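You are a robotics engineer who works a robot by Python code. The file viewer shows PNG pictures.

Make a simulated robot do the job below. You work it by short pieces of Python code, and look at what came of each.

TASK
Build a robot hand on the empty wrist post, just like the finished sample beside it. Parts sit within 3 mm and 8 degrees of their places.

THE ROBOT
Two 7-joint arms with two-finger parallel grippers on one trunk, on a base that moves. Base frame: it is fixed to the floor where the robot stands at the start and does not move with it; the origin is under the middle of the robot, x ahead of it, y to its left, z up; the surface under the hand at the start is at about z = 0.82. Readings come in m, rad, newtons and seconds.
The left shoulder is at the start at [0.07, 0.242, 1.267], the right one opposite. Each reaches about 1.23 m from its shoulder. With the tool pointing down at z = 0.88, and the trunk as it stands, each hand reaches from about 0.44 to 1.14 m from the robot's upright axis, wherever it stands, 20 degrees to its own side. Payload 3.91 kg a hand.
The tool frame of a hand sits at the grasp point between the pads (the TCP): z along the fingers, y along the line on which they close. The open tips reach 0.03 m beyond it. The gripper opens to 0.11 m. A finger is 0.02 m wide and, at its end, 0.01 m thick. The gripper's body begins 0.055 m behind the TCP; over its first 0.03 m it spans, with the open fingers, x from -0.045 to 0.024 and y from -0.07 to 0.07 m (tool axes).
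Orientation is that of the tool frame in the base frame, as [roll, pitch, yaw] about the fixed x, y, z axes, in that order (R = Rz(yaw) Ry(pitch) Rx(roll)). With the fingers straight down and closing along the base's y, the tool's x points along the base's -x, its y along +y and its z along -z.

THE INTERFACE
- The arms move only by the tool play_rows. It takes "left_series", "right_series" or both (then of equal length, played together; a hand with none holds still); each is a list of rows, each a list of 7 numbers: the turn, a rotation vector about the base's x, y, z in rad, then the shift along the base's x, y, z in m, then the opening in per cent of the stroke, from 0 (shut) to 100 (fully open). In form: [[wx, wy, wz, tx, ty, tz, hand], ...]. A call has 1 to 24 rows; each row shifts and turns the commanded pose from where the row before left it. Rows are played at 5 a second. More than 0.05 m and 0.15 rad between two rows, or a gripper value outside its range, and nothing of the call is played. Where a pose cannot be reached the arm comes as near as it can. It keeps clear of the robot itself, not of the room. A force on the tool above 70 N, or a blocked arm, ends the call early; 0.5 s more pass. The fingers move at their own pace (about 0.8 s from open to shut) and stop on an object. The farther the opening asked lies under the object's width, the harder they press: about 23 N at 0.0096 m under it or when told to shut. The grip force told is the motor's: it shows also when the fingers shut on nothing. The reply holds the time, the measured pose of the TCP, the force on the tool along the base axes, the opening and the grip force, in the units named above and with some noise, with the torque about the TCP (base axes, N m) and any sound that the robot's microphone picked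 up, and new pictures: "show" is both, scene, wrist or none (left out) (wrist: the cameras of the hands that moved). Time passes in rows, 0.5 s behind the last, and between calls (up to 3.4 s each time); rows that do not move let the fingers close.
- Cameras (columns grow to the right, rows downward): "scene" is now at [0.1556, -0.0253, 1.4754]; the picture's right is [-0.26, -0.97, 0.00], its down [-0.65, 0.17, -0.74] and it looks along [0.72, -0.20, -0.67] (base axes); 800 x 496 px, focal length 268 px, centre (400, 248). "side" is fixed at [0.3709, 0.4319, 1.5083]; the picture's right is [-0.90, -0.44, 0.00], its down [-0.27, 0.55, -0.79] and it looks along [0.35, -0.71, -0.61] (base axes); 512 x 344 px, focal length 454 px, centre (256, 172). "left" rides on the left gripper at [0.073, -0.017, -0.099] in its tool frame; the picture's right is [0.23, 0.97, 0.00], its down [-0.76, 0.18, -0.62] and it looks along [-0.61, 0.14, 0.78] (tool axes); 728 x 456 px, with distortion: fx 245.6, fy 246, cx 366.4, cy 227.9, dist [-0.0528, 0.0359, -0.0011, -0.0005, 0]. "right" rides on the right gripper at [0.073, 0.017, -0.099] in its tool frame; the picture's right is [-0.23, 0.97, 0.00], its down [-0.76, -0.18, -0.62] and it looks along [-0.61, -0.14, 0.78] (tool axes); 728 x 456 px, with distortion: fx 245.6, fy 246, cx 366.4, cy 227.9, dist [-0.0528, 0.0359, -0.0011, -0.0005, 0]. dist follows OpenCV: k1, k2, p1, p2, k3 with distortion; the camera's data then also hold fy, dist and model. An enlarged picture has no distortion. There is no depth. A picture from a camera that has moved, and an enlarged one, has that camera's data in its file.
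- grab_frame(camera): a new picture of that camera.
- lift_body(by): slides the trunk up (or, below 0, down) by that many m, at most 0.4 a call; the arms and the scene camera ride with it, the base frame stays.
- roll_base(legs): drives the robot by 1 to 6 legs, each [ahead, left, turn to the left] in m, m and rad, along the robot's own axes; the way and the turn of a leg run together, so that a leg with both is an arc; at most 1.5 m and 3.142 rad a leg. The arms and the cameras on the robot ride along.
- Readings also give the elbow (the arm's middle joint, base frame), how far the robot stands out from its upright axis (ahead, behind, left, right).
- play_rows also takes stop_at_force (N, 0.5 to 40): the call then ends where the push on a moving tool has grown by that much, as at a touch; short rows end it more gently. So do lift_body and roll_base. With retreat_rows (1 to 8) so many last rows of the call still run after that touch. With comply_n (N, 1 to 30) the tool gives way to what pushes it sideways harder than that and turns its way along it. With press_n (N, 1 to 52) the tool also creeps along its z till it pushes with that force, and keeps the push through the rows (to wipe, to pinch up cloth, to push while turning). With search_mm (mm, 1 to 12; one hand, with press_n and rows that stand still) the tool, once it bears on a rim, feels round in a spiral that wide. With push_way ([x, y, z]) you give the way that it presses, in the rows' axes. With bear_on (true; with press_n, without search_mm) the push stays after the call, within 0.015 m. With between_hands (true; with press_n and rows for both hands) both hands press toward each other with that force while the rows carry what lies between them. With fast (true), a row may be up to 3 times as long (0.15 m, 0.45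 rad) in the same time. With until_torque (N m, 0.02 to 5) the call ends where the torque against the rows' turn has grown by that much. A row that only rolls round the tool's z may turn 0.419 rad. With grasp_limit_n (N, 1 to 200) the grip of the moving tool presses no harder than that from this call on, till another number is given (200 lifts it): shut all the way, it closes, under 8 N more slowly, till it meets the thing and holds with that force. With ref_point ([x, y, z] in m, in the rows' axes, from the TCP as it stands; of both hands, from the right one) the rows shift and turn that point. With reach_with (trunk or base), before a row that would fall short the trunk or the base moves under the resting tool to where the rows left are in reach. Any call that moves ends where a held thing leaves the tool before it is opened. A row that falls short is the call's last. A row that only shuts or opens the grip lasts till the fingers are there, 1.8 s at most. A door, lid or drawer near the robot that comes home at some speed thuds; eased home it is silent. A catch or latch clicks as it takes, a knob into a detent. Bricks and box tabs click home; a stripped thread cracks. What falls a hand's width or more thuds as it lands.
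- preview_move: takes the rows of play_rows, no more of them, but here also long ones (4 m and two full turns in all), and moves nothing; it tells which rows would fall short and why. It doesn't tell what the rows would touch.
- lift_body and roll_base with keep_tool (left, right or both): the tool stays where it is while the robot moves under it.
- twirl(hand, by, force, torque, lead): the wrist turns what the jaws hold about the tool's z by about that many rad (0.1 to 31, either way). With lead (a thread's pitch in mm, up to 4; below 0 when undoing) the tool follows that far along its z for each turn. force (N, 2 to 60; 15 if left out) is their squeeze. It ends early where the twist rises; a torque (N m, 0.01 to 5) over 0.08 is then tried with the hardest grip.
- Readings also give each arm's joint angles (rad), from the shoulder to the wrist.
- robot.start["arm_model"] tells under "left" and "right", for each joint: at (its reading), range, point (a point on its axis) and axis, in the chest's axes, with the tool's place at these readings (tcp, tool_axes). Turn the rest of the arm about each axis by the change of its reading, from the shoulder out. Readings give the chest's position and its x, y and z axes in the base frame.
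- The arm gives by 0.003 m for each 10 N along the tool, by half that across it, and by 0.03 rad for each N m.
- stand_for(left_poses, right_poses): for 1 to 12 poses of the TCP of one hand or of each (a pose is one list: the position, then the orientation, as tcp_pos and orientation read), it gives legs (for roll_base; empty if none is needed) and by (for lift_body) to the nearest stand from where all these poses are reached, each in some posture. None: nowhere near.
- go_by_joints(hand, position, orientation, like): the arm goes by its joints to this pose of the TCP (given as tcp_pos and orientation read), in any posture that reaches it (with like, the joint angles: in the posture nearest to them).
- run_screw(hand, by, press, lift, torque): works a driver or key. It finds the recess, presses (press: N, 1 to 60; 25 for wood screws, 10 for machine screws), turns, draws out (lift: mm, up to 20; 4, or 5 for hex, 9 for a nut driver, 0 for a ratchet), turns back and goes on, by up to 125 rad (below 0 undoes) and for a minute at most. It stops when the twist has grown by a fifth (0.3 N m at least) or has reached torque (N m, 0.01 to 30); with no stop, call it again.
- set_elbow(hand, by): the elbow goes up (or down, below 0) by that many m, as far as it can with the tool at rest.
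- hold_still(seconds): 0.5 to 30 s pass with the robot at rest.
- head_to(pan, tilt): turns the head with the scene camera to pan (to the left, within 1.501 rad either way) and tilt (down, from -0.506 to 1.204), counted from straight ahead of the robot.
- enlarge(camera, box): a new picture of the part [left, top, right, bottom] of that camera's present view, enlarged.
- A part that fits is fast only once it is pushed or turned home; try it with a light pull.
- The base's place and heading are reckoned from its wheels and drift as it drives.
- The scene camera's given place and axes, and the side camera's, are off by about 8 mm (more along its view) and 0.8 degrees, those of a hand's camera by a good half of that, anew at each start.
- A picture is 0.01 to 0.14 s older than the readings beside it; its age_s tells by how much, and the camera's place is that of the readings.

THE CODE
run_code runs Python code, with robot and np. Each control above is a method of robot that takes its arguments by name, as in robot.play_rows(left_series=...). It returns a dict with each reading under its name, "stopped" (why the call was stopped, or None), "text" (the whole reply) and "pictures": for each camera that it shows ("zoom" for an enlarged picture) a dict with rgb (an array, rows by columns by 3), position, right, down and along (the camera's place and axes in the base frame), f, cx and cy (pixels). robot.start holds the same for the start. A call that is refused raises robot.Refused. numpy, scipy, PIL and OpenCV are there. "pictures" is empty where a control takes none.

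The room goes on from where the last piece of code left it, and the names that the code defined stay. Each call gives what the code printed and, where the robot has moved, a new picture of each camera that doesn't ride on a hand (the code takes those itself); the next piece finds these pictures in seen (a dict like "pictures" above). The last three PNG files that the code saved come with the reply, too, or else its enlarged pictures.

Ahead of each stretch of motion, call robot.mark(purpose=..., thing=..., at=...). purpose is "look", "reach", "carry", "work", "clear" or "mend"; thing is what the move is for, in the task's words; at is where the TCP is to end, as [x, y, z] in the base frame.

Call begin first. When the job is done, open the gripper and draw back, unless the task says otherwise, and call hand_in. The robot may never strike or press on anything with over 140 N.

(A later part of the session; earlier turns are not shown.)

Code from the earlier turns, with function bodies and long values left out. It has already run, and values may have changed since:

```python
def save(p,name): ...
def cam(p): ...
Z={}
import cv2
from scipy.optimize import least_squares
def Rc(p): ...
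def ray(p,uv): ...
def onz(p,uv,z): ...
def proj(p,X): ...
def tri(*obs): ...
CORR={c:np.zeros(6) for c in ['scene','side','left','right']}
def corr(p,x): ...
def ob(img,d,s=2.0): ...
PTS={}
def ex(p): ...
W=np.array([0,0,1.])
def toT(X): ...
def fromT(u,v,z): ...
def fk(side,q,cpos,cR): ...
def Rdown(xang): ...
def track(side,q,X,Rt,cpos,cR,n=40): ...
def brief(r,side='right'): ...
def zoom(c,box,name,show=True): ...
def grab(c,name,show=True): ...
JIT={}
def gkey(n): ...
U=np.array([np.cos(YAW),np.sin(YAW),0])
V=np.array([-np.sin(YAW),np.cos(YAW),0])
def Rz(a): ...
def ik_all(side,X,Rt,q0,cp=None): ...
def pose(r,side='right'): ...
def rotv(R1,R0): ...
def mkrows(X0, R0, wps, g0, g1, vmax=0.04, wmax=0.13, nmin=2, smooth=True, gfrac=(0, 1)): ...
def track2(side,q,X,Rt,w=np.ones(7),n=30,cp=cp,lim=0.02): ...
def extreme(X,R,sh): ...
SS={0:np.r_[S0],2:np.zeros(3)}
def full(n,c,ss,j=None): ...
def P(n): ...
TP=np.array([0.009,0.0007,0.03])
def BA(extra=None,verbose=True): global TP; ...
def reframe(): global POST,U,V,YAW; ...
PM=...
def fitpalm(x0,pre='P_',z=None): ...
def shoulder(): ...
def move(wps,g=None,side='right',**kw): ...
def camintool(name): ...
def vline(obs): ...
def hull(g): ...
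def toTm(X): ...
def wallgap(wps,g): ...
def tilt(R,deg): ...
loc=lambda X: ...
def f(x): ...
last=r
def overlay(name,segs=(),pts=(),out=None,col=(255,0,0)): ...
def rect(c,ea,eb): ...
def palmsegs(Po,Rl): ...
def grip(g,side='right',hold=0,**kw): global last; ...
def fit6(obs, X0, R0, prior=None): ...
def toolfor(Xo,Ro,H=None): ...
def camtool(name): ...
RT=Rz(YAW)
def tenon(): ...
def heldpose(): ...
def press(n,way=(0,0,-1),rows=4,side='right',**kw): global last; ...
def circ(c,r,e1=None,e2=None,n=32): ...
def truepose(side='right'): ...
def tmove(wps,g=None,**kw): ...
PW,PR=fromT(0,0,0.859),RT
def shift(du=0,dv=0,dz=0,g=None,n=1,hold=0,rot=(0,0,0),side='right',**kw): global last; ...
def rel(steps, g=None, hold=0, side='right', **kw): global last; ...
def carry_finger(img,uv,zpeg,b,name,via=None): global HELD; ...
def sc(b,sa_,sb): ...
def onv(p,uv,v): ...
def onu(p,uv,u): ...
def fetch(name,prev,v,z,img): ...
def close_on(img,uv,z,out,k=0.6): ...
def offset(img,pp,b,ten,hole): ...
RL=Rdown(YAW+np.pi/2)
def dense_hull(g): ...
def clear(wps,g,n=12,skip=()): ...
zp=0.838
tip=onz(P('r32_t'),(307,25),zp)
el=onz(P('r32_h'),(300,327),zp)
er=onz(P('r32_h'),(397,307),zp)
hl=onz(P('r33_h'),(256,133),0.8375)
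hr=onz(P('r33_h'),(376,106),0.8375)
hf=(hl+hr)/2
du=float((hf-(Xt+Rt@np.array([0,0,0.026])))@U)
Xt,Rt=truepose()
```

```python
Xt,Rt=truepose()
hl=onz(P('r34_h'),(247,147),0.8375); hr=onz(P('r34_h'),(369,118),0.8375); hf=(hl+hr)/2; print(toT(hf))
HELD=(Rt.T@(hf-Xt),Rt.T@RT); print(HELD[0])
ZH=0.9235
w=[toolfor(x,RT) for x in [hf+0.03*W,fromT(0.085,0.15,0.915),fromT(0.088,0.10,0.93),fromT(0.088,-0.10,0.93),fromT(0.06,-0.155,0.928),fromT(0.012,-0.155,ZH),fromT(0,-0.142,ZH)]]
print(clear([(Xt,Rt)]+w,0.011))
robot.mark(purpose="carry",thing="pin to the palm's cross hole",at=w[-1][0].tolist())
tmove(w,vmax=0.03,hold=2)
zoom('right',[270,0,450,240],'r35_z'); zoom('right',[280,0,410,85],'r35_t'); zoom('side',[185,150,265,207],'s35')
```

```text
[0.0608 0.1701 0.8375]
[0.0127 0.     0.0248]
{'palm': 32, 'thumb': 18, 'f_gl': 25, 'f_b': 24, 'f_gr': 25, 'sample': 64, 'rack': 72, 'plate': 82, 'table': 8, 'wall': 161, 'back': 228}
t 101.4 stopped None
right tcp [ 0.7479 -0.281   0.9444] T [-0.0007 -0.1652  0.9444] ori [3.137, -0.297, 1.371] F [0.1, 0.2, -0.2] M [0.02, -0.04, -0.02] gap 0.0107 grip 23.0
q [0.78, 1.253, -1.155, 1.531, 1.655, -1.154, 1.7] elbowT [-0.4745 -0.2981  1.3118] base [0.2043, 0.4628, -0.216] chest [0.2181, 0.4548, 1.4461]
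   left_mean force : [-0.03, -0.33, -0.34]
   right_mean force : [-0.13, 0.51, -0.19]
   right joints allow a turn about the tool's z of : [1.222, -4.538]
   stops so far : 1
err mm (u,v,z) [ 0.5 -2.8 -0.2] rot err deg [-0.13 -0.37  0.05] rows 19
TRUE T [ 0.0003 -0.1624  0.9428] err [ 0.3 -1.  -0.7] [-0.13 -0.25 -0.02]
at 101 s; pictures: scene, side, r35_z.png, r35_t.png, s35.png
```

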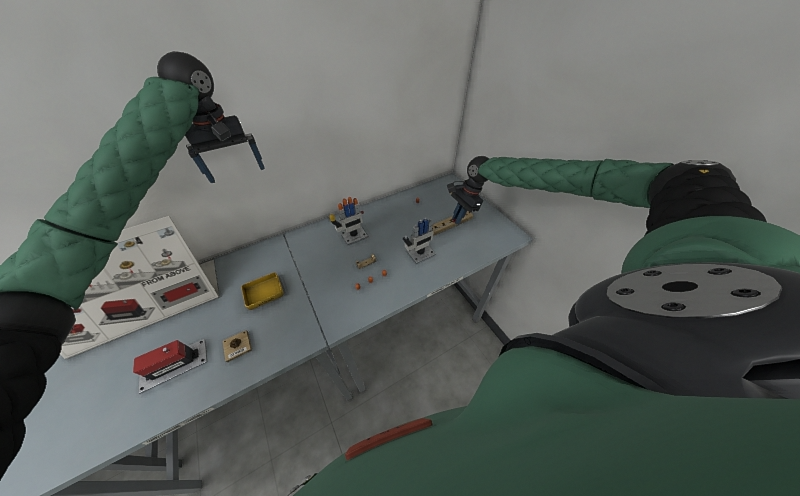

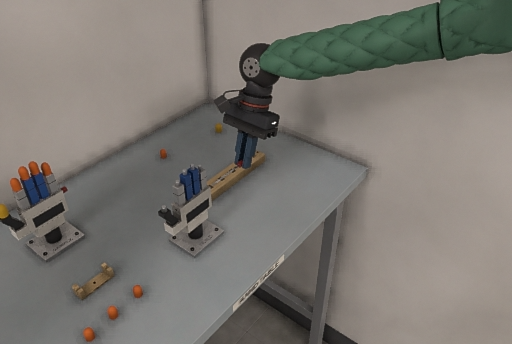

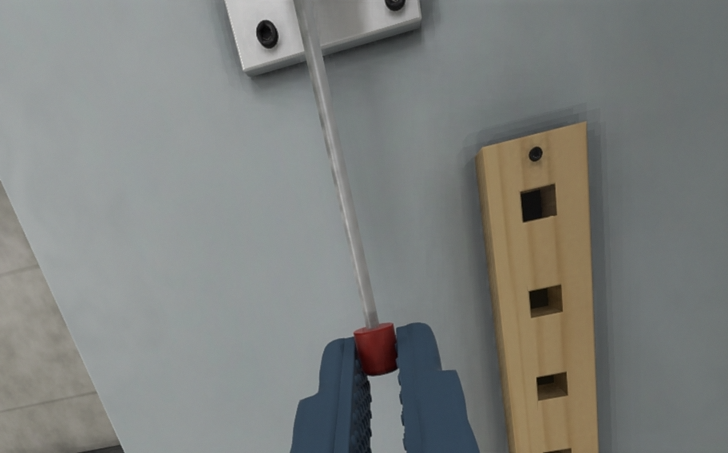

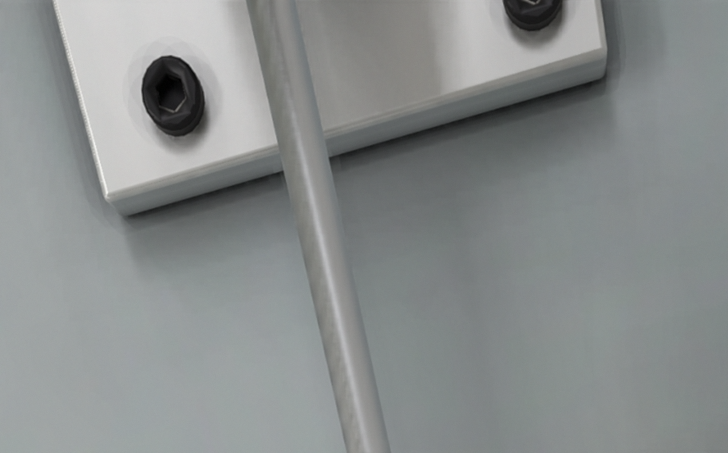

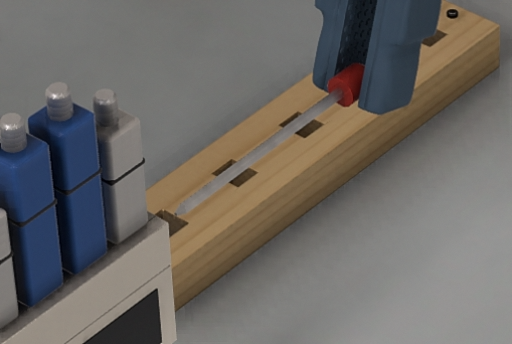

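```python
zoom('right',[320,150,430,230],'r35_h'); zoom('side',[200,157,250,192],'s35_p'); zoom('side',[160,178,240,235],'s35_palm',False); overlay('s35_palm',palmsegs(PW,PR),[PW+[0,0,.0645]+0.042*V]); zoom('scene',[425,208,475,240],'c35',False)
```

```text
at 101 s; pictures: r35_h.png, s35_p.png, s35_palm.png
```

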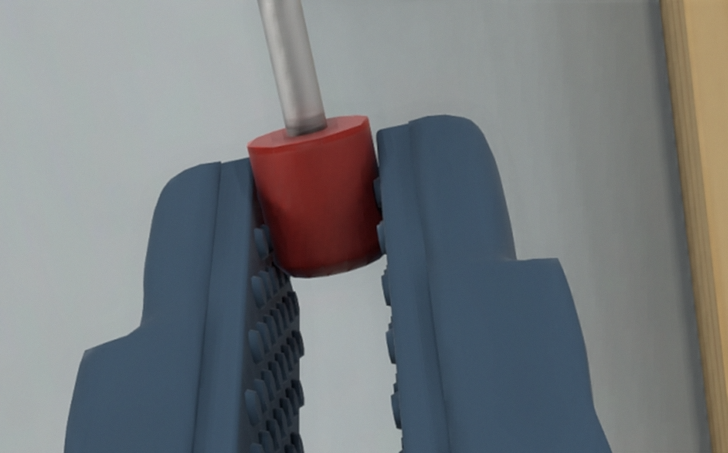

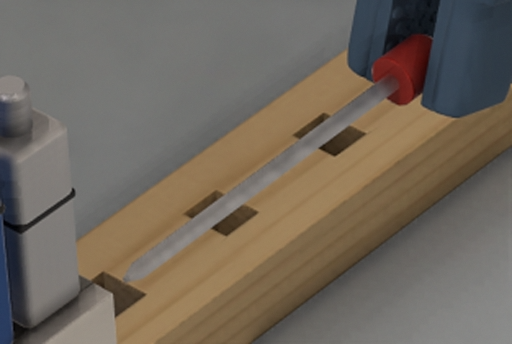

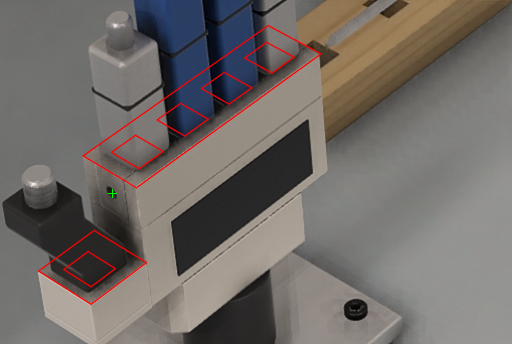

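```python
def locate(obs,prior=(.0015,.0015,.0015,.002,.002,.002)):
    # correct one hand-camera stop from known fixed points; obs: (img, X, uv, sigma)
    g=gkey(obs[0][0])
    def f(x): return np.r_[np.concatenate([(proj(full(im,CORR['right'],SS,x),X)[0]-np.array(uv))/sg for im,X,uv,sg in obs]),x/np.array(prior)]
    s=least_squares(f,np.zeros(6),x_scale=0.001); JIT[g]=s.x; print('cam fix',(s.x*1000).round(2),'res',s.fun.round(1))
locate([('r35_t',PTS['bFR'],(168,92),3),('r35_t',PTS['bpFR'],(107,198),4),('r35_t',PTS['bpBR'],(606,48),4),('r35_z',PTS['rs'],(535,154),1.5),('r35_z',PTS['rFL'],(481,148),2.5),('r35_z',PTS['rBL'],(587,121),2.5)])
def linedist(p,A,B,uv):
    a,b=proj(p,np.array([A,B])); n=np.array([-(b-a)[1],(b-a)[0]]); n/=np.linalg.norm(n); return (np.array(uv)-a)@n
def pinfit(lines,ptsF,ptsT,F0):
    def ax(x): 
        d=V+x[3]*U+x[4]*W; return F0+x[0]*U+x[1]*V+x[2]*W,d/np.linalg.norm(d)
    def f(x):
        F,d=ax(x); T=F+0.0865*d
        r=[linedist(P(im),F,T,uv)/sg for im,uv,sg in lines]
        for im,uv,sg in ptsF: r+=list((proj(P(im),F)[0]-uv)/sg)
        for im,uv,sg in ptsT: r+=list((proj(P(im),T)[0]-uv)/sg)
        return np.array(r+list(x/np.array([.003,.003,.003,.03,.03])))
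    s=least_squares(f,np.zeros(5),x_scale=0.001); F,d=ax(s.x); sd=np.sqrt(np.diag(np.linalg.inv(s.jac.T@s.jac)))
    print('face',toT(F),'tip',toT(F+0.0865*d),'dir deg',np.degrees(s.x[3:]).round(2),'sd',(sd[:3]*1000).round(2),np.degrees(sd[3:]).round(2),'res',s.fun.round(1)); return F,d
Xt,Rt=truepose(); F0=Xt+Rt@HELD[0]; print('expected',toT(F0),np.degrees(RT.T@rotv(Rt@HELD[1],RT)))
F,dp=pinfit([('r35_t',(272,0),2),('r35_t',(367,452),2),('s35_p',(223,207),1.5),('s35_p',(320,136),1.5)],[('r35_h',(308,133),2),('s35_p',(392,84),2.5)],[('s35_p',(124,280),2)],F0)
o=[('s35_palm',PM['P_ff'],(318,54),1.5),('s35_palm',PM['P_fn'],(134,187),1.5),('s35_palm',PM['P_hole'],(110,191),1.5),('s35_palm',PM['P_ffl'],(327,170),1.5),('s35_palm',PM['P_t1'],(38,271),1.5),('s35_palm',PM['P_t2'],(90,305),1.5)]
Pp,Rp_=fit6(o,PW,PR,prior=[.0003,.0003,.0003,.01,.01,.01]); HOLE=Pp+Rp_@np.array([0,-.042,.0645]); HOLE2=Pp+Rp_@np.array([0,.042,.0645]); print('holes',toT(HOLE),toT(HOLE2))
```

```text
cam fix [-0.05  0.11  0.74 -0.27 -0.11 -0.04] res [ 0.9 -0.1 -0.7  0.1 -0.8  0.1  0.4 -0.1  0.4 -0.2 -0.7  0.3 -0.   0.1  0.5 -0.1 -0.1 -0. ]
expected [ 0.0004 -0.1431  0.9228] [-0.1285 -0.2538 -0.0202]
face [ 0.0001 -0.1435  0.9214] tip [-0.0002 -0.057   0.9208] dir deg [-0.19 -0.39] sd [0.16 0.18 0.46] [0.18 0.46] res [ 0.1 -1.   0.3  0.1 -0.5 -0.6  0.6 -0.8  1.1 -0.5 -0.1 -0.1 -0.5 -0.1 -0.2]
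fit d mm [ 0.15  0.12 -0.03] deg [-0.02  0.35  0.12] sd [0.26 0.26 0.26] [0.24 0.3  0.28] res [ 0.4 -0.8  0.3  0.1  0.5  1.1  0.9 -0.2 -0.6  0.1 -0.3 -0.7  0.5  0.4 -0.1 -0.   0.6  0.2]
holes [ 0.0006 -0.0417  0.9235] [0.0004 0.0423 0.9234]
at 101 s; pictures: none, as the robot has not moved
```

```python
robot.mark(purpose="work",thing="push the pin through palm and fingers",at=(pose(last)[0]+0.101*V).tolist())
r=shift(du=0.0007,dv=0.0095,dz=0.0021,n=2,rot=(0.35,0,0),hold=3)
zoom('right',[280,0,410,85],'r36_t'); zoom('side',[195,158,245,193],'s36_p'); zoom('right',[270,0,450,240],'r36_z')
```

```text
t 102.4 stopped None
right tcp [ 0.75   -0.2699  0.9473] T [-0.0009 -0.1539  0.9473] ori [3.136, -0.306, 1.373] F [0.2, 0.6, -0.1] M [-0.04, -0.04, 0.01] gap 0.0107 grip 23.1
q [0.778, 1.251, -1.15, 1.546, 1.655, -1.152, 1.714] elbowT [-0.4744 -0.2982  1.3155] base [0.2043, 0.4628, -0.216] chest [0.2182, 0.455, 1.4461]
   left_mean force : [-0.19, -0.11, 0.15]
   right_mean force : [0.37, 0.46, 0.11]
   right joints allow a turn about the tool's z of : [1.222, -4.712]
   stops so far : 1
moved mm [-0.2 11.3  2.9]
at 102 s; pictures: scene, side, r36_t.png, s36_p.png, r36_z.png
```

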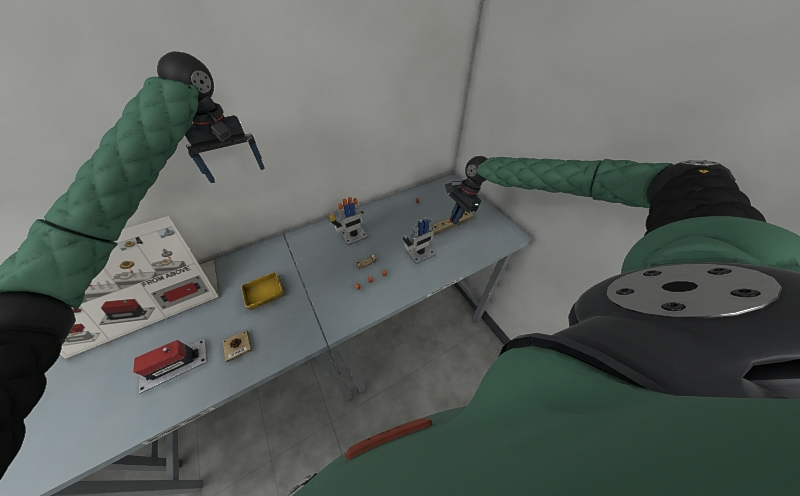

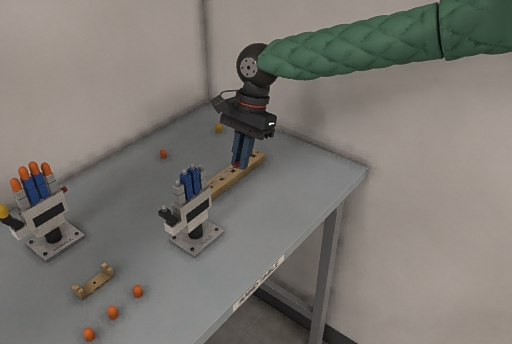

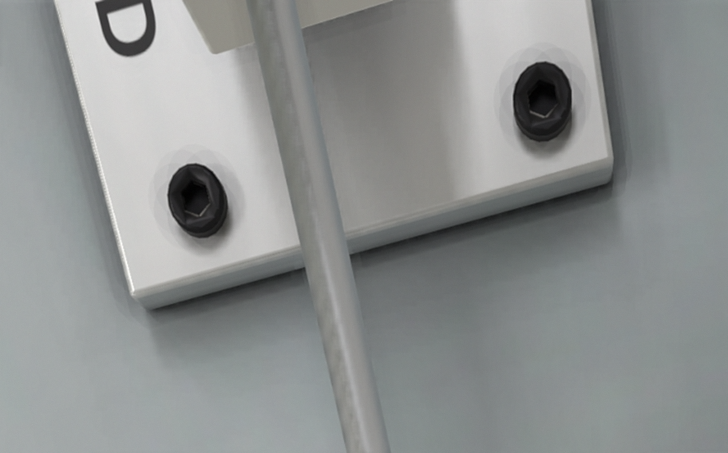

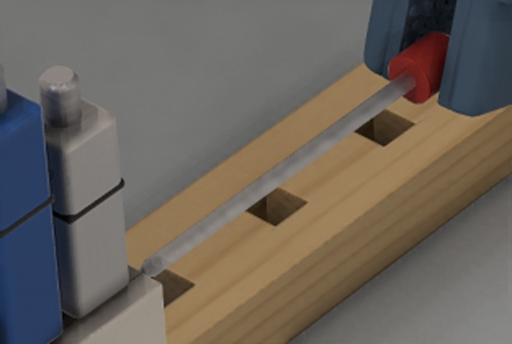

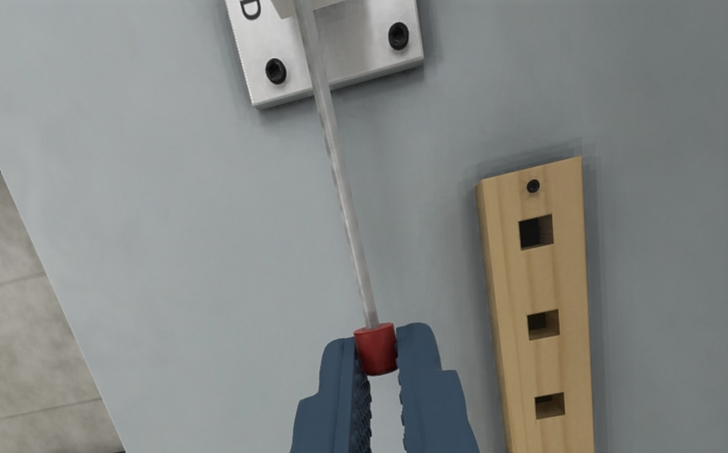

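```python
zoom('right',[320,150,430,230],'r36_h',False)
locate([('r36_t',PTS['bFR'],(197,198),3),('r36_t',PTS['bBR'],(542,97),3),('r36_t',PTS['bpFR'],(133,295),4),('r36_t',PTS['bpBR'],(612,155),4),('r36_z',PTS['rs'],(533,186),1.5),('r36_z',PTS['rFL'],(481,181),2.5),('r36_z',PTS['rBL'],(582,156),2.5),('r36_t',Pp+Rp_@np.array(PM['P_ffl']),(213,54),3)])
Xt,Rt=truepose(); F0=Xt+Rt@HELD[0]; print('expected',toT(F0),np.degrees(RT.T@rotv(Rt@HELD[1],RT)))
def centerline(name,A,B,ts,half=14,dark=False):
    # subpixel centre of the grey shaft across the predicted line, by low colour saturation
    im=cv2.GaussianBlur(Z[name]['rgb'].astype(np.float32),(0,0),1.0); a,b=proj(P(name),np.array([A,B])); t=(b-a)/np.linalg.norm(b-a); n=np.array([-t[1],t[0]]); out=[]
    for s in ts:
        c=a+s*(b-a); k=np.arange(-half,half+.01,.25); pts=c+k[:,None]*n
        v=cv2.remap(im,pts[:,0].astype(np.float32)[None],pts[:,1].astype(np.float32)[None],cv2.INTER_LINEAR)[0]
        sat=(v[:,0]-v[:,2])/v.sum(1); m=sat<(sat.min()+sat.max())/2
        out.append((tuple(c+k[m].mean()*n),round(m.sum()*.25,1)))
    return out
cl=centerline('s36_p',F0,F0+0.0865*V,[0.08,0.25,0.35,0.45,0.6,0.7,0.8],half=18); print([(np.round(a,1).tolist(),b) for a,b in cl])
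F,dp=pinfit([('r36_t',(272,0),2),('r36_t',(367,452),2)]+[('s36_p',a,1.2) for a,b in cl],[('r36_h',(308,133),2),('s36_p',(409,82),2.5)],[],F0)
T=F+dp*((HOLE-F)@V); print('miss at hole (u,z) mm',(HOLE-T)@U*1000,(HOLE-T)[2]*1000,'gap',(HOLE-F)@V-0.0865)
overlay('s36_p',[(F,F+0.0865*dp)]+palmsegs(Pp,Rp_)[:4],[HOLE],out='o1')
```

```text
cam fix [-0.33 -0.04 -0.22  0.06 -0.27  0.05] res [-0.  -0.4  0.3 -0.1 -0.3 -0.  -0.4  0.6  0.3  0.1  0.4 -0.6 -0.5  0.1 -0.1  0.1 -0.2 -0.  -0.1  0.  -0.1  0. ]
expected [ 0.001  -0.1336  0.9255] [ 0.4177 -0.4188  0.0747]
[([389.1, 94.1], np.float64(17.5)), ([342.8, 127.7], np.float64(18.0)), ([315.6, 147.4], np.float64(18.2)), ([288.5, 167.2], np.float64(18.8)), ([247.5, 196.5], np.float64(21.0)), ([220.5, 216.4], np.float64(18.8)), ([193.4, 236.3], np.float64(18.8))]
face [ 0.0006 -0.1335  0.9251] tip [ 0.0001 -0.047   0.9255] dir deg [-0.34  0.26] sd [0.16 0.19 0.31] [0.17 0.37] res [ 0.5 -1.   0.3  0.2  0.1 -0.   0.2 -0.1 -0.2 -0.2 -0.3  0.6 -1.2 -0.1  0.  -0.1 -0.2  0.1]
miss at hole (u,z) mm 0.5012378523309443 -1.9711735377392348 gap 0.005207045056493012
at 102 s; pictures: o1.png
```

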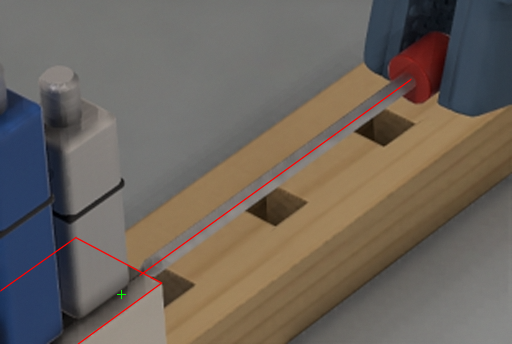

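```python
r=rel([(0.0005,0.001,-0.0017),(0,0.001,0),(0,0.002,0)]+[(0,0.004,0)]*5,stop_at_force=4)
Xt,Rt=truepose(); print('face',toT(Xt+Rt@HELD[0]),np.degrees(RT.T@rotv(Rt@HELD[1],RT)))
zoom('side',[195,158,245,193],'s37_p'); zoom('right',[270,0,450,240],'r37_z')
```

```text
t 104.5 stopped None
right tcp [ 0.7544 -0.2468  0.9444] T [-0.0014 -0.1304  0.9444] ori [3.136, -0.306, 1.373] F [0.3, 0.4, -0.1] M [-0.03, 0.01, 0.0] gap 0.0107 grip 23.3
q [0.775, 1.239, -1.152, 1.581, 1.628, -1.143, 1.763] elbowT [-0.4688 -0.2938  1.3081] base [0.2043, 0.4628, -0.216] chest [0.2183, 0.4552, 1.4461]
   right joints allow a turn about the tool's z of : [1.222, -4.712]
   stops so far : 1
moved mm [-0.5 23.5 -2.9] F uvz [ 0.2  0.5 -0.1]
face [-0.0002 -0.1087  0.9233] [ 0.414  -0.4375  0.004 ]
at 105 s; pictures: scene, side, s37_p.png, r37_z.png
```

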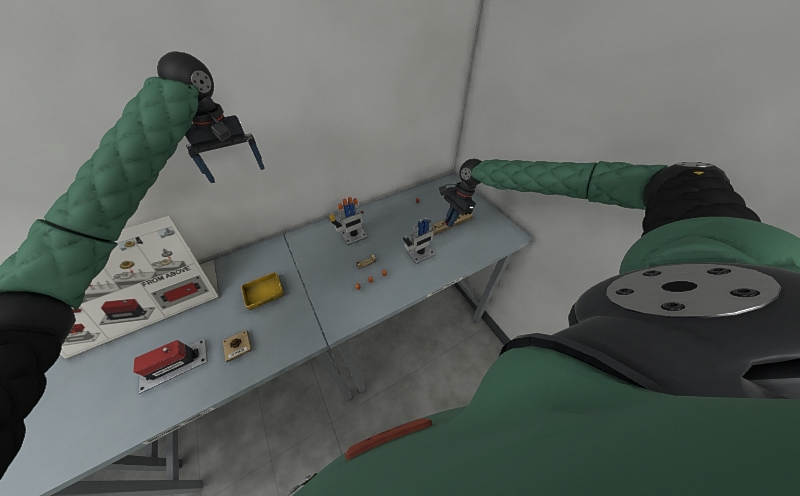

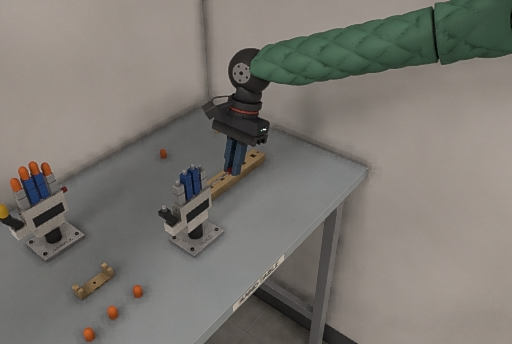

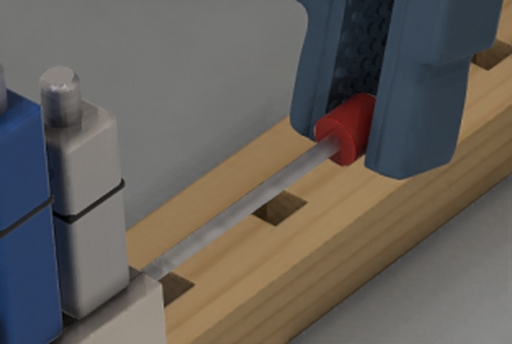

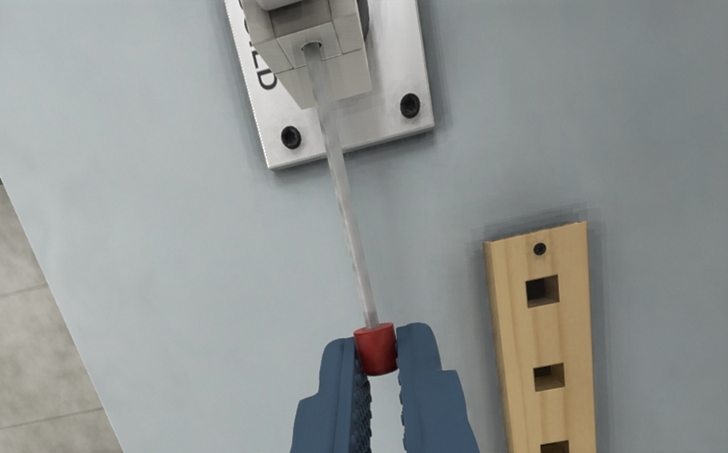

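```python
n=14
r=rel([(0.0006/n,0.0685/n,0.0004/n)]*n,stop_at_force=8)
Xt,Rt=truepose(); print('face',toT(Xt+Rt@HELD[0]),np.degrees(RT.T@rotv(Rt@HELD[1],RT)))
zoom('side',[160,160,240,225],'s38'); zoom('right',[300,100,450,230],'r38_z')
```

```text
t 107.2 stopped stopped in row 11 (right hand): the force on the tool changed by as much as was asked; the commanded pose now lies on the row's line, as far along as the tool got
right tcp [ 0.766  -0.2047  0.9437] T [ 0.0013 -0.0868  0.9437] ori [3.134, -0.309, 1.374] F [0.2, -1.4, 2.4] M [0.05, 0.02, 0.03] gap 0.0108 grip 22.3
q [0.773, 1.213, -1.148, 1.635, 1.585, -1.141, 1.847] elbowT [-0.4593 -0.2888  1.2988] base [0.2043, 0.4628, -0.216] chest [0.2173, 0.4548, 1.4461]
   right joints allow a turn about the tool's z of : [1.047, -4.712]
   stops so far : 1
   stopped in row 11 (right hand) : the force on the tool changed by as much as was asked; the commanded pose now lies on the row's line, as far along as the tool got
moved mm [ 2.7 43.6 -0.7] F uvz [ 0.5 -1.3  2.4]
face [ 0.0017 -0.0649  0.9229] [ 0.4479 -0.5032  0.0795]
at 107 s; pictures: scene, side, s38.png, r38_z.png
```

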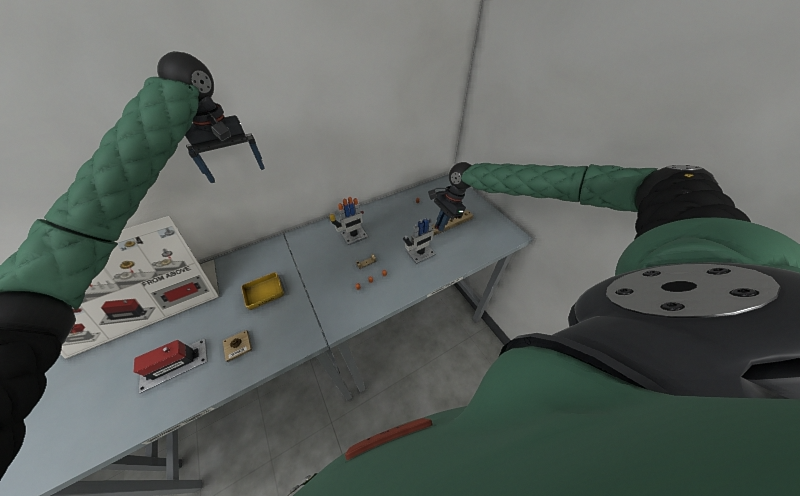

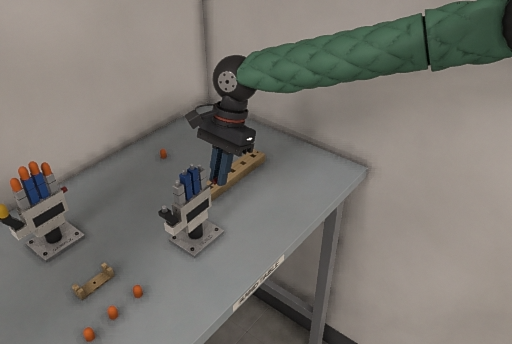

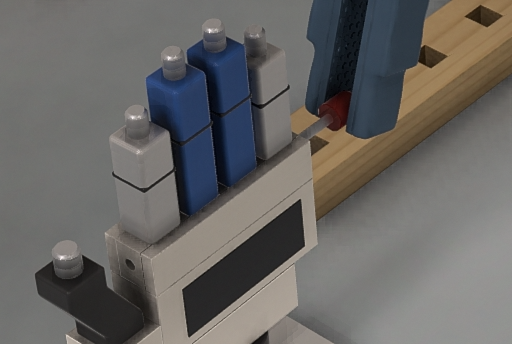

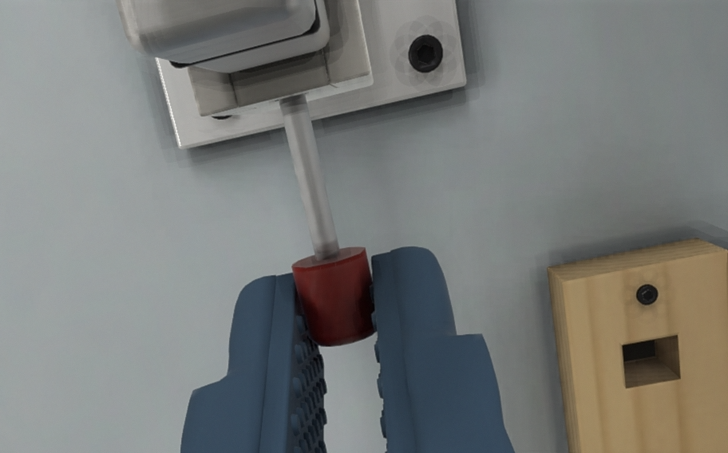

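```python
def fingersegs(Po,Rl,b,hh):
    A,B,C=Rl.T; c=Po+.0735*C+b*B
    s=rect(c,.008*A,.0075*B)+rect(c+hh*C,.008*A,.0075*B)
    return s+[(c+sa_*.008*A+sb*.0075*B,c+sa_*.008*A+sb*.0075*B+hh*C) for sa_,sb in[(-1,1),(1,1),(-1,-1)]]
def allsegs(Po,Rl): 
    s=palmsegs(Po,Rl)[:8]
    for b,hh in[(.03,.042),(.01,.056),(-.01,.056),(-.03,.042)]: s+=fingersegs(Po,Rl,b,hh)
    return s
zoom('side',[165,170,215,215],'s38b'); overlay('s38b',allsegs(PW,PR),[PW+[0,0,.0645]+0.042*V]+[PW+b*V+[0,0,.0735+hh] for b,hh in[(.03,.0538),(.01,.068),(-.01,.068),(-.03,.0538)]],out='o1')
zoom('right',[320,150,430,230],'r38_h')
```

```text
at 107 s; pictures: s38b.png, o1.png, r38_h.png
```

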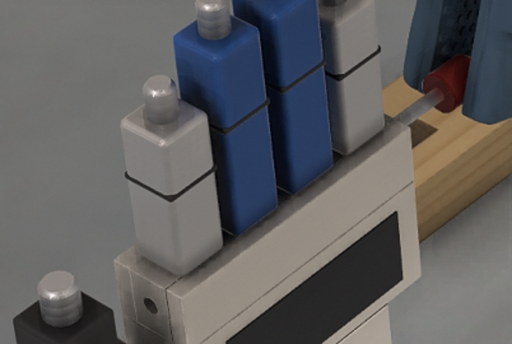

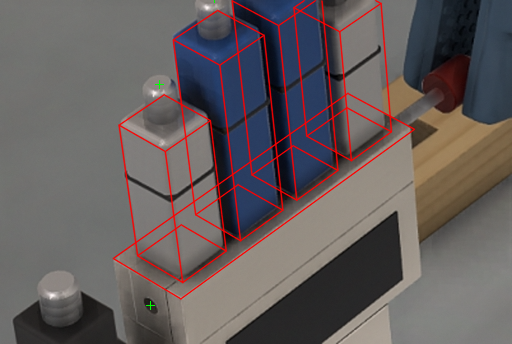

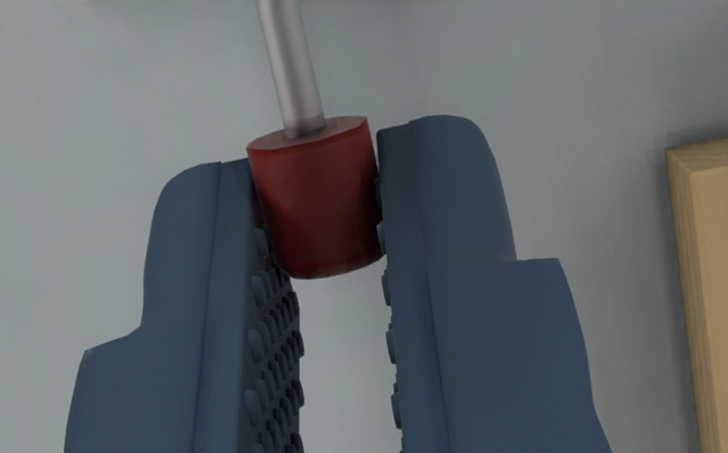

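```python
rows=[[*map(float,RT@np.radians([-0.35,0,0])),*map(float,-0.0004*U+0.0009*W),0.0]]+[[0,0,0,*map(float,0.0035*V),0.0]]*7
X0=pose(last)[0]; last=robot.play_rows(right_series=rows,stop_at_force=10); brief(last); d=pose(last)[0]-X0; print(d@U,d@V,d[2])
Xt,Rt=truepose(); print('face',toT(Xt+Rt@HELD[0]),np.degrees(RT.T@rotv(Rt@HELD[1],RT)))
zoom('side',[165,170,215,215],'s39'); zoom('right',[300,100,450,230],'r39_z')
```

```text
t 109.2 stopped None
right tcp [ 0.7694 -0.1812  0.9454] T [-0.0002 -0.0631  0.9454] ori [3.141, -0.299, 1.371] F [-0.7, -1.5, -0.6] M [-0.03, 0.05, 0.02] gap 0.0108 grip 23.4
q [0.777, 1.197, -1.152, 1.667, 1.552, -1.152, 1.901] elbowT [-0.4527 -0.2851  1.2914] base [0.2043, 0.4628, -0.216] chest [0.2177, 0.4548, 1.4461]
   right joints allow a turn about the tool's z of : [1.047, -4.887]
   stops so far : 1
-0.0015195702174344709 0.023696010346771153 0.0017000000000000348
face [ 0.0005 -0.0411  0.924 ] [-0.0178 -0.0696  0.2131]
at 109 s; pictures: scene, side, s39.png, r39_z.png
```

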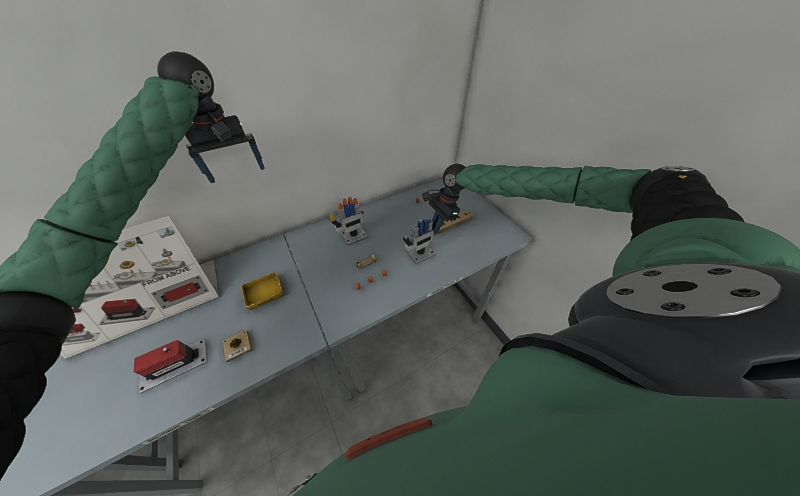

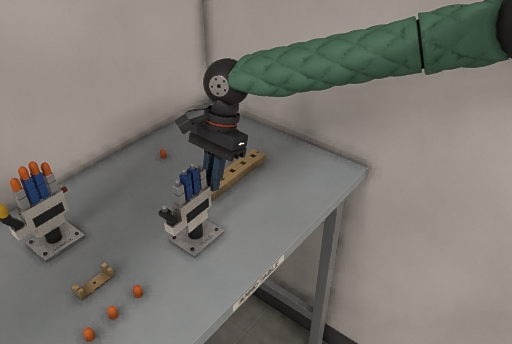

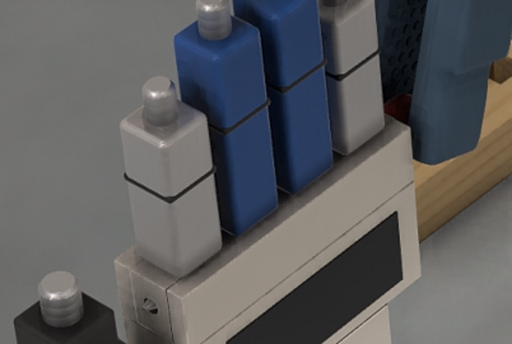

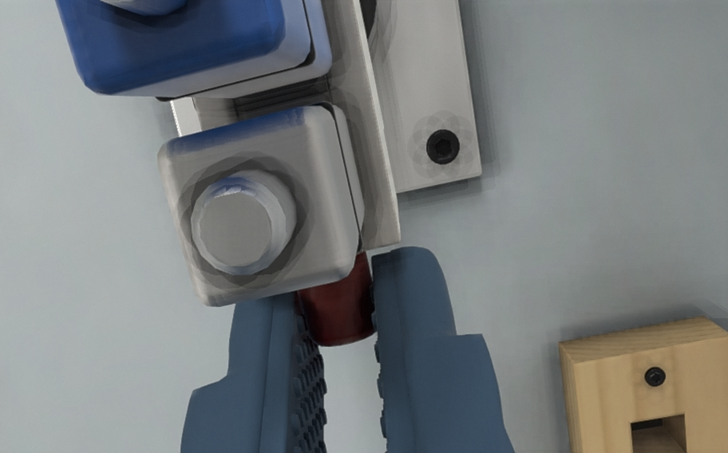

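```python
r=rel([(0,0.0015,0)]*3,stop_at_force=6)
Xt,Rt=truepose(); print('face',toT(Xt+Rt@HELD[0]))
zoom('side',[165,170,215,215],'s40'); zoom('right',[300,100,450,230],'r40_z'); zoom('side',[5,180,70,235],'s40_sample')
```

```text
t 110.5 stopped stopped in row 3 (right hand): the force on the tool changed by as much as was asked; the commanded pose now lies on the row's line, as far along as the tool got
right tcp [ 0.77   -0.1791  0.947 ] T [-0.0001 -0.0609  0.947 ] ori [-3.14, -0.295, 1.371] F [-1.2, -1.7, 1.7] M [-0.01, 0.02, 0.0] gap 0.0105 grip 22.9
q [0.778, 1.197, -1.15, 1.67, 1.545, -1.155, 1.908] elbowT [-0.4496 -0.2848  1.2982] base [0.2043, 0.4628, -0.216] chest [0.2176, 0.4549, 1.4461]
   right joints allow a turn about the tool's z of : [1.047, -4.887]
   stops so far : 1
   stopped in row 3 (right hand) : the force on the tool changed by as much as was asked; the commanded pose now lies on the row's line, as far along as the tool got
moved mm [0.2 2.2 1.6] F uvz [-0.8 -1.9  1.7]
face [ 0.0022 -0.0405  0.9254]
at 111 s; pictures: scene, side, s40.png, r40_z.png, s40_sample.png
```

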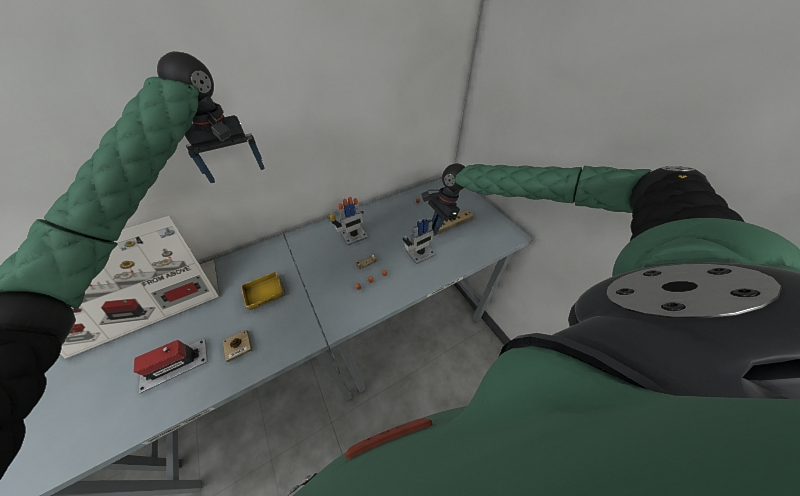

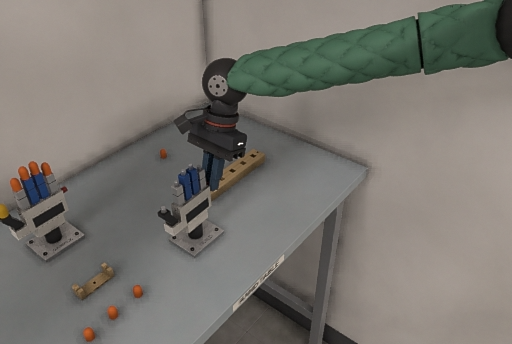

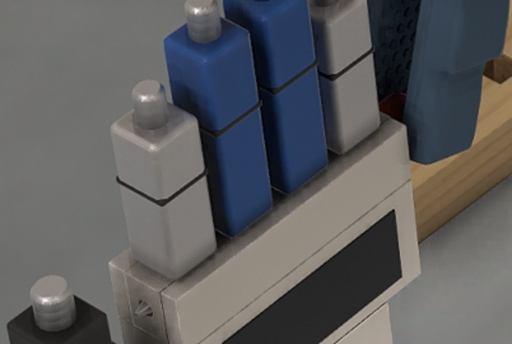

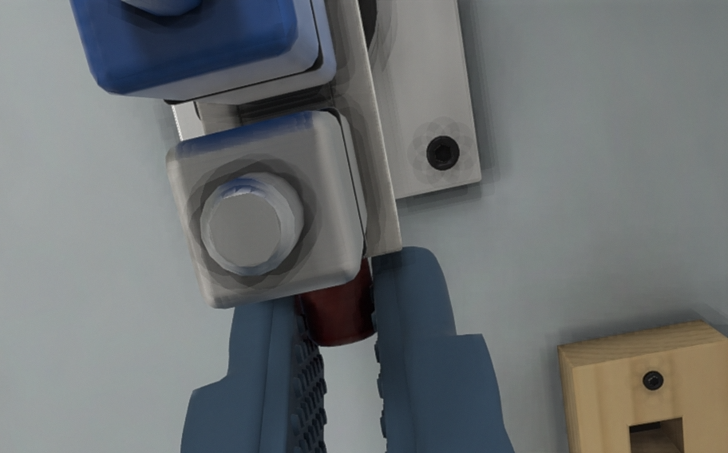

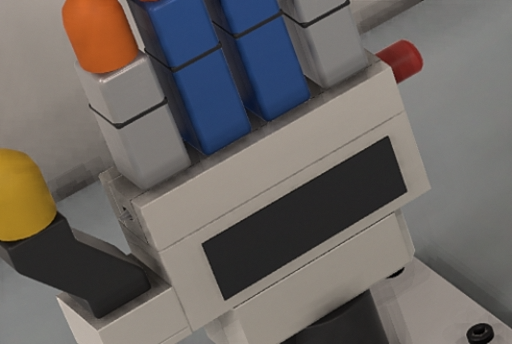

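```python
robot.mark(purpose="clear",thing="pin",at=(pose(last)[0]-0.03*V+0.01*W).tolist())
grip(0.032)
Xt,Rt=truepose()
c=PTS['c4'].copy(); c[2]=0.882
w=[(Xt-0.03*V+0.006*W,Rt),(fromT(0.10,-0.13,0.94),tilt(RL,8)),(c+0.03*W-0.01*U,RL),(c,RL)]
print(clear([(Xt,Rt)]+w,0.034))
X,R=pose(last); print(robot.preview_move(right_series=[[*rotv(RL,R),*(c-X),30],[0,0,0,0,0,-0.035,30]])['text'])
```

```text
t 111.8 stopped None
right tcp [ 0.7691 -0.1796  0.9463] T [-0.0008 -0.0616  0.9463] ori [-3.141, -0.297, 1.371] F [-0.4, 0.3, -0.5] M [-0.01, -0.01, 0.0] gap 0.0316 grip 0.0
q [0.777, 1.197, -1.15, 1.669, 1.548, -1.154, 1.906] elbowT [-0.4557 -0.2825  1.293 ] base [0.2043, 0.4628, -0.216] chest [0.2178, 0.4548, 1.4461]
   left_mean force : [-0.07, 0.09, 0.18]
   right_mean force : [-0.28, -0.34, 0.34]
   right joints allow a turn about the tool's z of : [1.047, -4.887]
   stops so far : 1
{'palm': 4, 'thumb': 89, 'f_gl': 65, 'f_b': 28, 'f_gr': 11, 'sample': 180, 'rack': 63, 'plate': 85, 'table': 34, 'wall': 235, 'back': 48}
every row is in reach
at 112 s; pictures: scene, side
```

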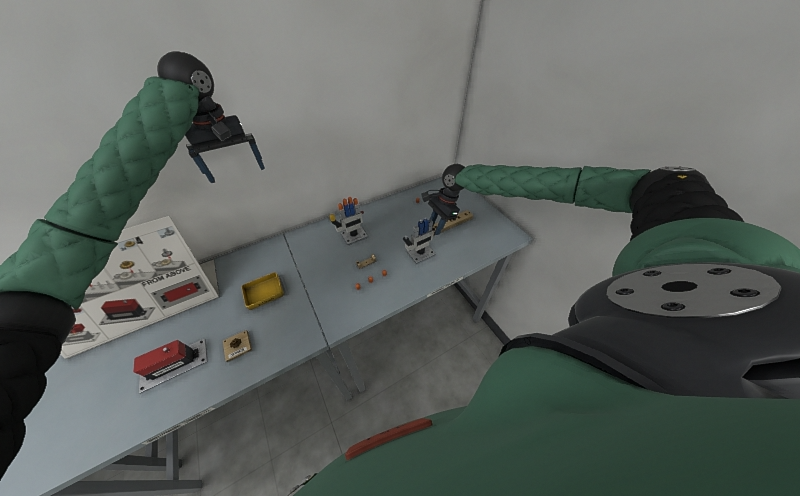

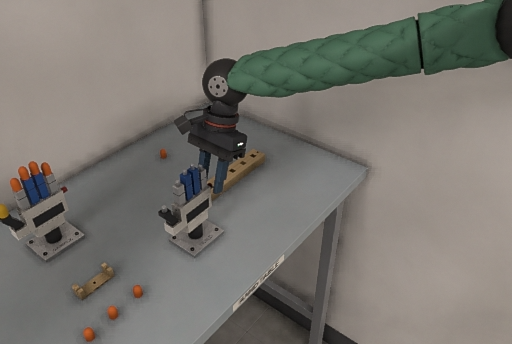

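```python
robot.mark(purpose="reach",thing="orange fingertip cap (far one)",at=[float(c[0]),float(c[1]),0.852])
tmove(w,g=0.036,vmax=0.035,hold=2)
zoom('right',[290,90,450,230],'r41_z'); zoom('side',[160,160,240,235],'s41'); zoom('side',[135,115,200,170],'s41b')
```

```text
t 115.3 stopped None
right tcp [ 1.0125 -0.329   0.8827] T [ 0.2681 -0.1576  0.8827] ori [3.138, -0.001, 1.364] F [-0.6, -0.6, -0.8] M [-0.02, -0.01, -0.05] gap 0.0357 grip 0.0
q [1.063, 0.641, -1.196, 0.635, 1.281, -1.267, 1.517] elbowT [-0.2179 -0.0935  1.2411] base [0.2044, 0.4628, -0.216] chest [0.2217, 0.4554, 1.4468]
   left_mean force : [-0.01, 0.12, -0.38]
   right_mean force : [0.35, -0.21, -0.2]
   right joints allow a turn about the tool's z of : [1.571, -4.363]
   stops so far : 1
err mm (u,v,z) [ 2.9 -2.1 -1.3] rot err deg [ 0.05 -0.35 -0.05] rows 13
TRUE T [ 0.2678 -0.1559  0.8813] err [ 0.3 -1.4 -0.7] [-0.01 -0.31  0.16]
at 115 s; pictures: scene, side, r41_z.png, s41.png, s41b.png
```

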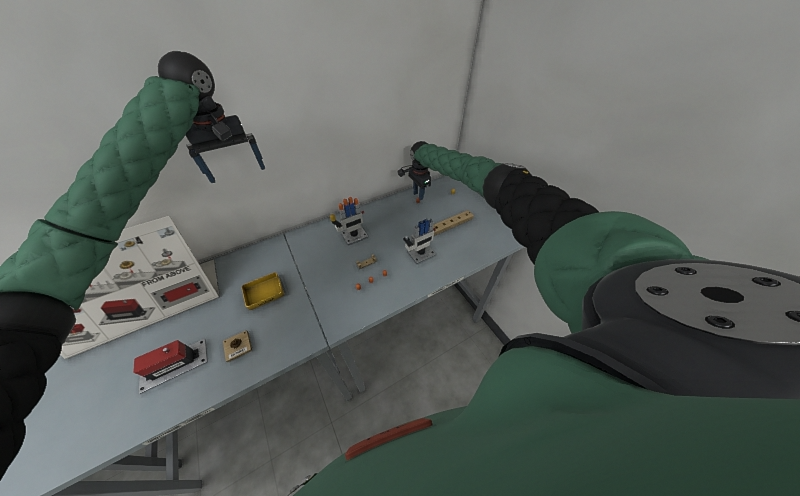

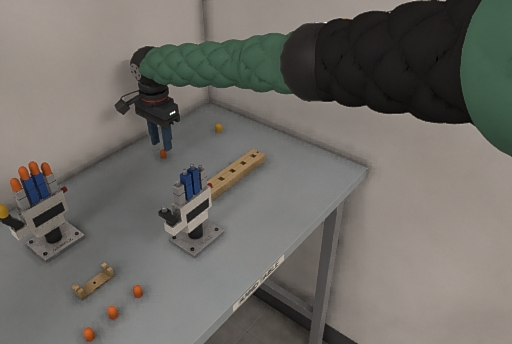

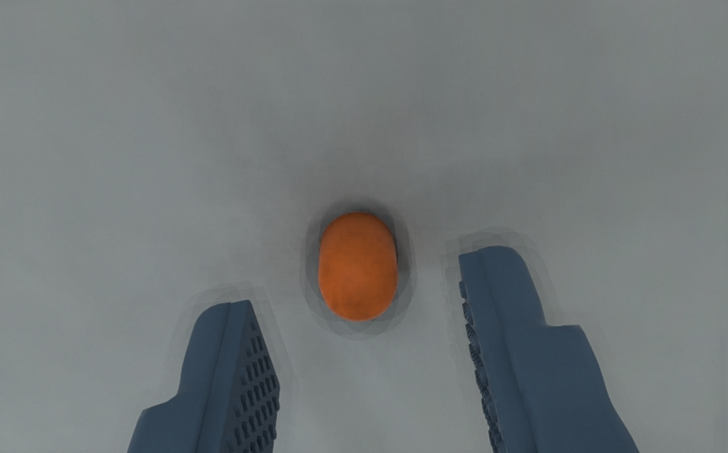

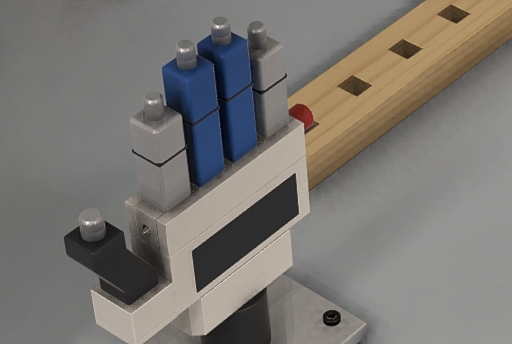

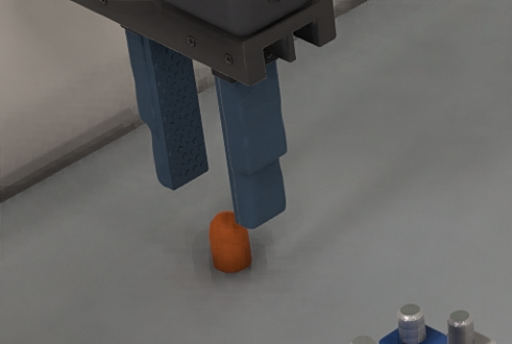

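```python
from scipy import ndimage as ndi
def capmask(name,seed,col='o'):
    im=cv2.GaussianBlur(Z[name]['rgb'].astype(np.float32),(0,0),0.8); s=(im[...,0]-im[...,2])/(im.sum(2)+1)
    thr=0.5*np.median(s[int(seed[1])-3:int(seed[1])+4,int(seed[0])-3:int(seed[0])+4])*0.85
    L,_=ndi.label(s>thr); return L==L[int(seed[1]),int(seed[0])]
def cappts(r,H):
    a=np.linspace(0,2*np.pi,72,endpoint=False); out=[np.c_[r*np.cos(a),r*np.sin(a),0*a]]
    for e in np.linspace(0,np.pi/2,16): out.append(np.c_[r*np.cos(e)*np.cos(a),r*np.cos(e)*np.sin(a),0*a+H-r+r*np.sin(e)])
    return np.concatenate(out)
def capfit(views,X0,r0=0.008,H0=0.022,free=(1,1,0,0,0),R=np.eye(3)):
    D=[]
    for name,seed,angs in views:
        ys,xs=np.nonzero(capmask(name,seed)); A=np.radians(np.array(angs if angs is not None else np.arange(0,360,15),float)); N=np.c_[np.cos(A),np.sin(A)]
        D.append((name,N,(np.c_[xs+.5,ys+.5]@N.T).max(0)+0.3))
    fr=np.array(free,bool)
    def unp(y): x=np.zeros(5); x[fr]=y; return X0+x[0]*U+x[1]*V+x[2]*W,r0+x[3],H0+x[4]
    def f(y):
        X,r,H=unp(y); Q=X+cappts(r,H)@R.T; return np.concatenate([(proj(P(n),Q)@N.T).max(0)-s for n,N,s in D])
    s=least_squares(f,np.zeros(fr.sum()),x_scale=0.001,diff_step=None,loss='soft_l1'); X,r,H=unp(s.x)
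    print('cap',toT(X),'r',round(r*1000,2),'H',round(H*1000,2),'rms px',s.fun.std().round(2)); return X,r,H
ZT=0.819
c0=PTS['c4'].copy(); c0[2]=ZT
C,CR,CH=capfit([('r41_z',(358,266),None)],c0,free=(1,1,0,1,1))
capfit([('r41_z',(358,266),None),('s41b',(230,245),np.arange(15,270,15))],c0,free=(1,1,1,1,1))
Xt,Rt=truepose(); print('tool',toT(Xt+Rt@np.array([0,0,0.029])))
```

```text
cap [ 0.2671 -0.1564  0.819 ] r 7.86 H 23.32 rms px 0.32
cap [ 0.2673 -0.1559  0.8193] r 7.68 H 24.21 rms px 1.71
tool [ 0.2679 -0.1559  0.8523]
at 115 s; pictures: none, as the robot has not moved
```

```python
def pickcap(C,img,g1=0.026):
    Xt,Rt=truepose(); tip=Xt+Rt@np.array([0,0,0.029]); d=C+0.0045*W-tip; du,dv,dz=float(d@U),float(d@V),float(d[2])
    rel([(du*.8,dv*.8,dz*.25),(0,0,dz*.35),(0,0,dz*.28),(0,0,dz*.12)],g=g1,hold=1)
    Xt,Rt=truepose(); print('tip',toT(Xt+Rt@np.array([0,0,0.029])))
    grip(0.0,hold=1); zoom('right',[300,130,440,240],img)
pickcap(C,'r42_z',g1=0.028); zoom('side',[135,115,200,170],'s42')
```

```text
t 117.1 stopped None
right tcp [ 1.0107 -0.3288  0.8532] T [ 0.2663 -0.1578  0.8532] ori [-3.141, 0.001, 1.366] F [0.0, 0.8, 0.3] M [-0.05, 0.03, 0.02] gap 0.0274 grip 0.1
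q [1.045, 0.599, -1.183, 0.553, 1.278, -1.236, 1.473] elbowT [-0.2095 -0.0728  1.2252] base [0.2043, 0.4628, -0.216] chest [0.2219, 0.4556, 1.4468]
   right joints allow a turn about the tool's z of : [1.571, -4.363]
   stops so far : 1
moved mm [ -1.8  -0.2 -29.5] F uvz [-0.2  0.8  0.3]
tip [ 0.2663 -0.1554  0.8243]
t 117.9 stopped None
right tcp [ 1.0105 -0.329   0.8534] T [ 0.2662 -0.158   0.8534] ori [-3.138, 0.0, 1.366] F [-0.3, 0.4, 0.2] M [0.0, 0.01, -0.02] gap 0.0149 grip 23.1
q [1.047, 0.597, -1.183, 0.55, 1.278, -1.239, 1.47] elbowT [-0.2095 -0.0728  1.2252] base [0.2043, 0.4628, -0.216] chest [0.2218, 0.4555, 1.4468]
   left_mean force : [0.01, 0.27, 0.42]
   right_mean force : [-0.09, 0.09, 0.28]
   right joints allow a turn about the tool's z of : [1.571, -4.363]
   stops so far : 1
at 118 s; pictures: scene, side, r42_z.png, s42.png
```

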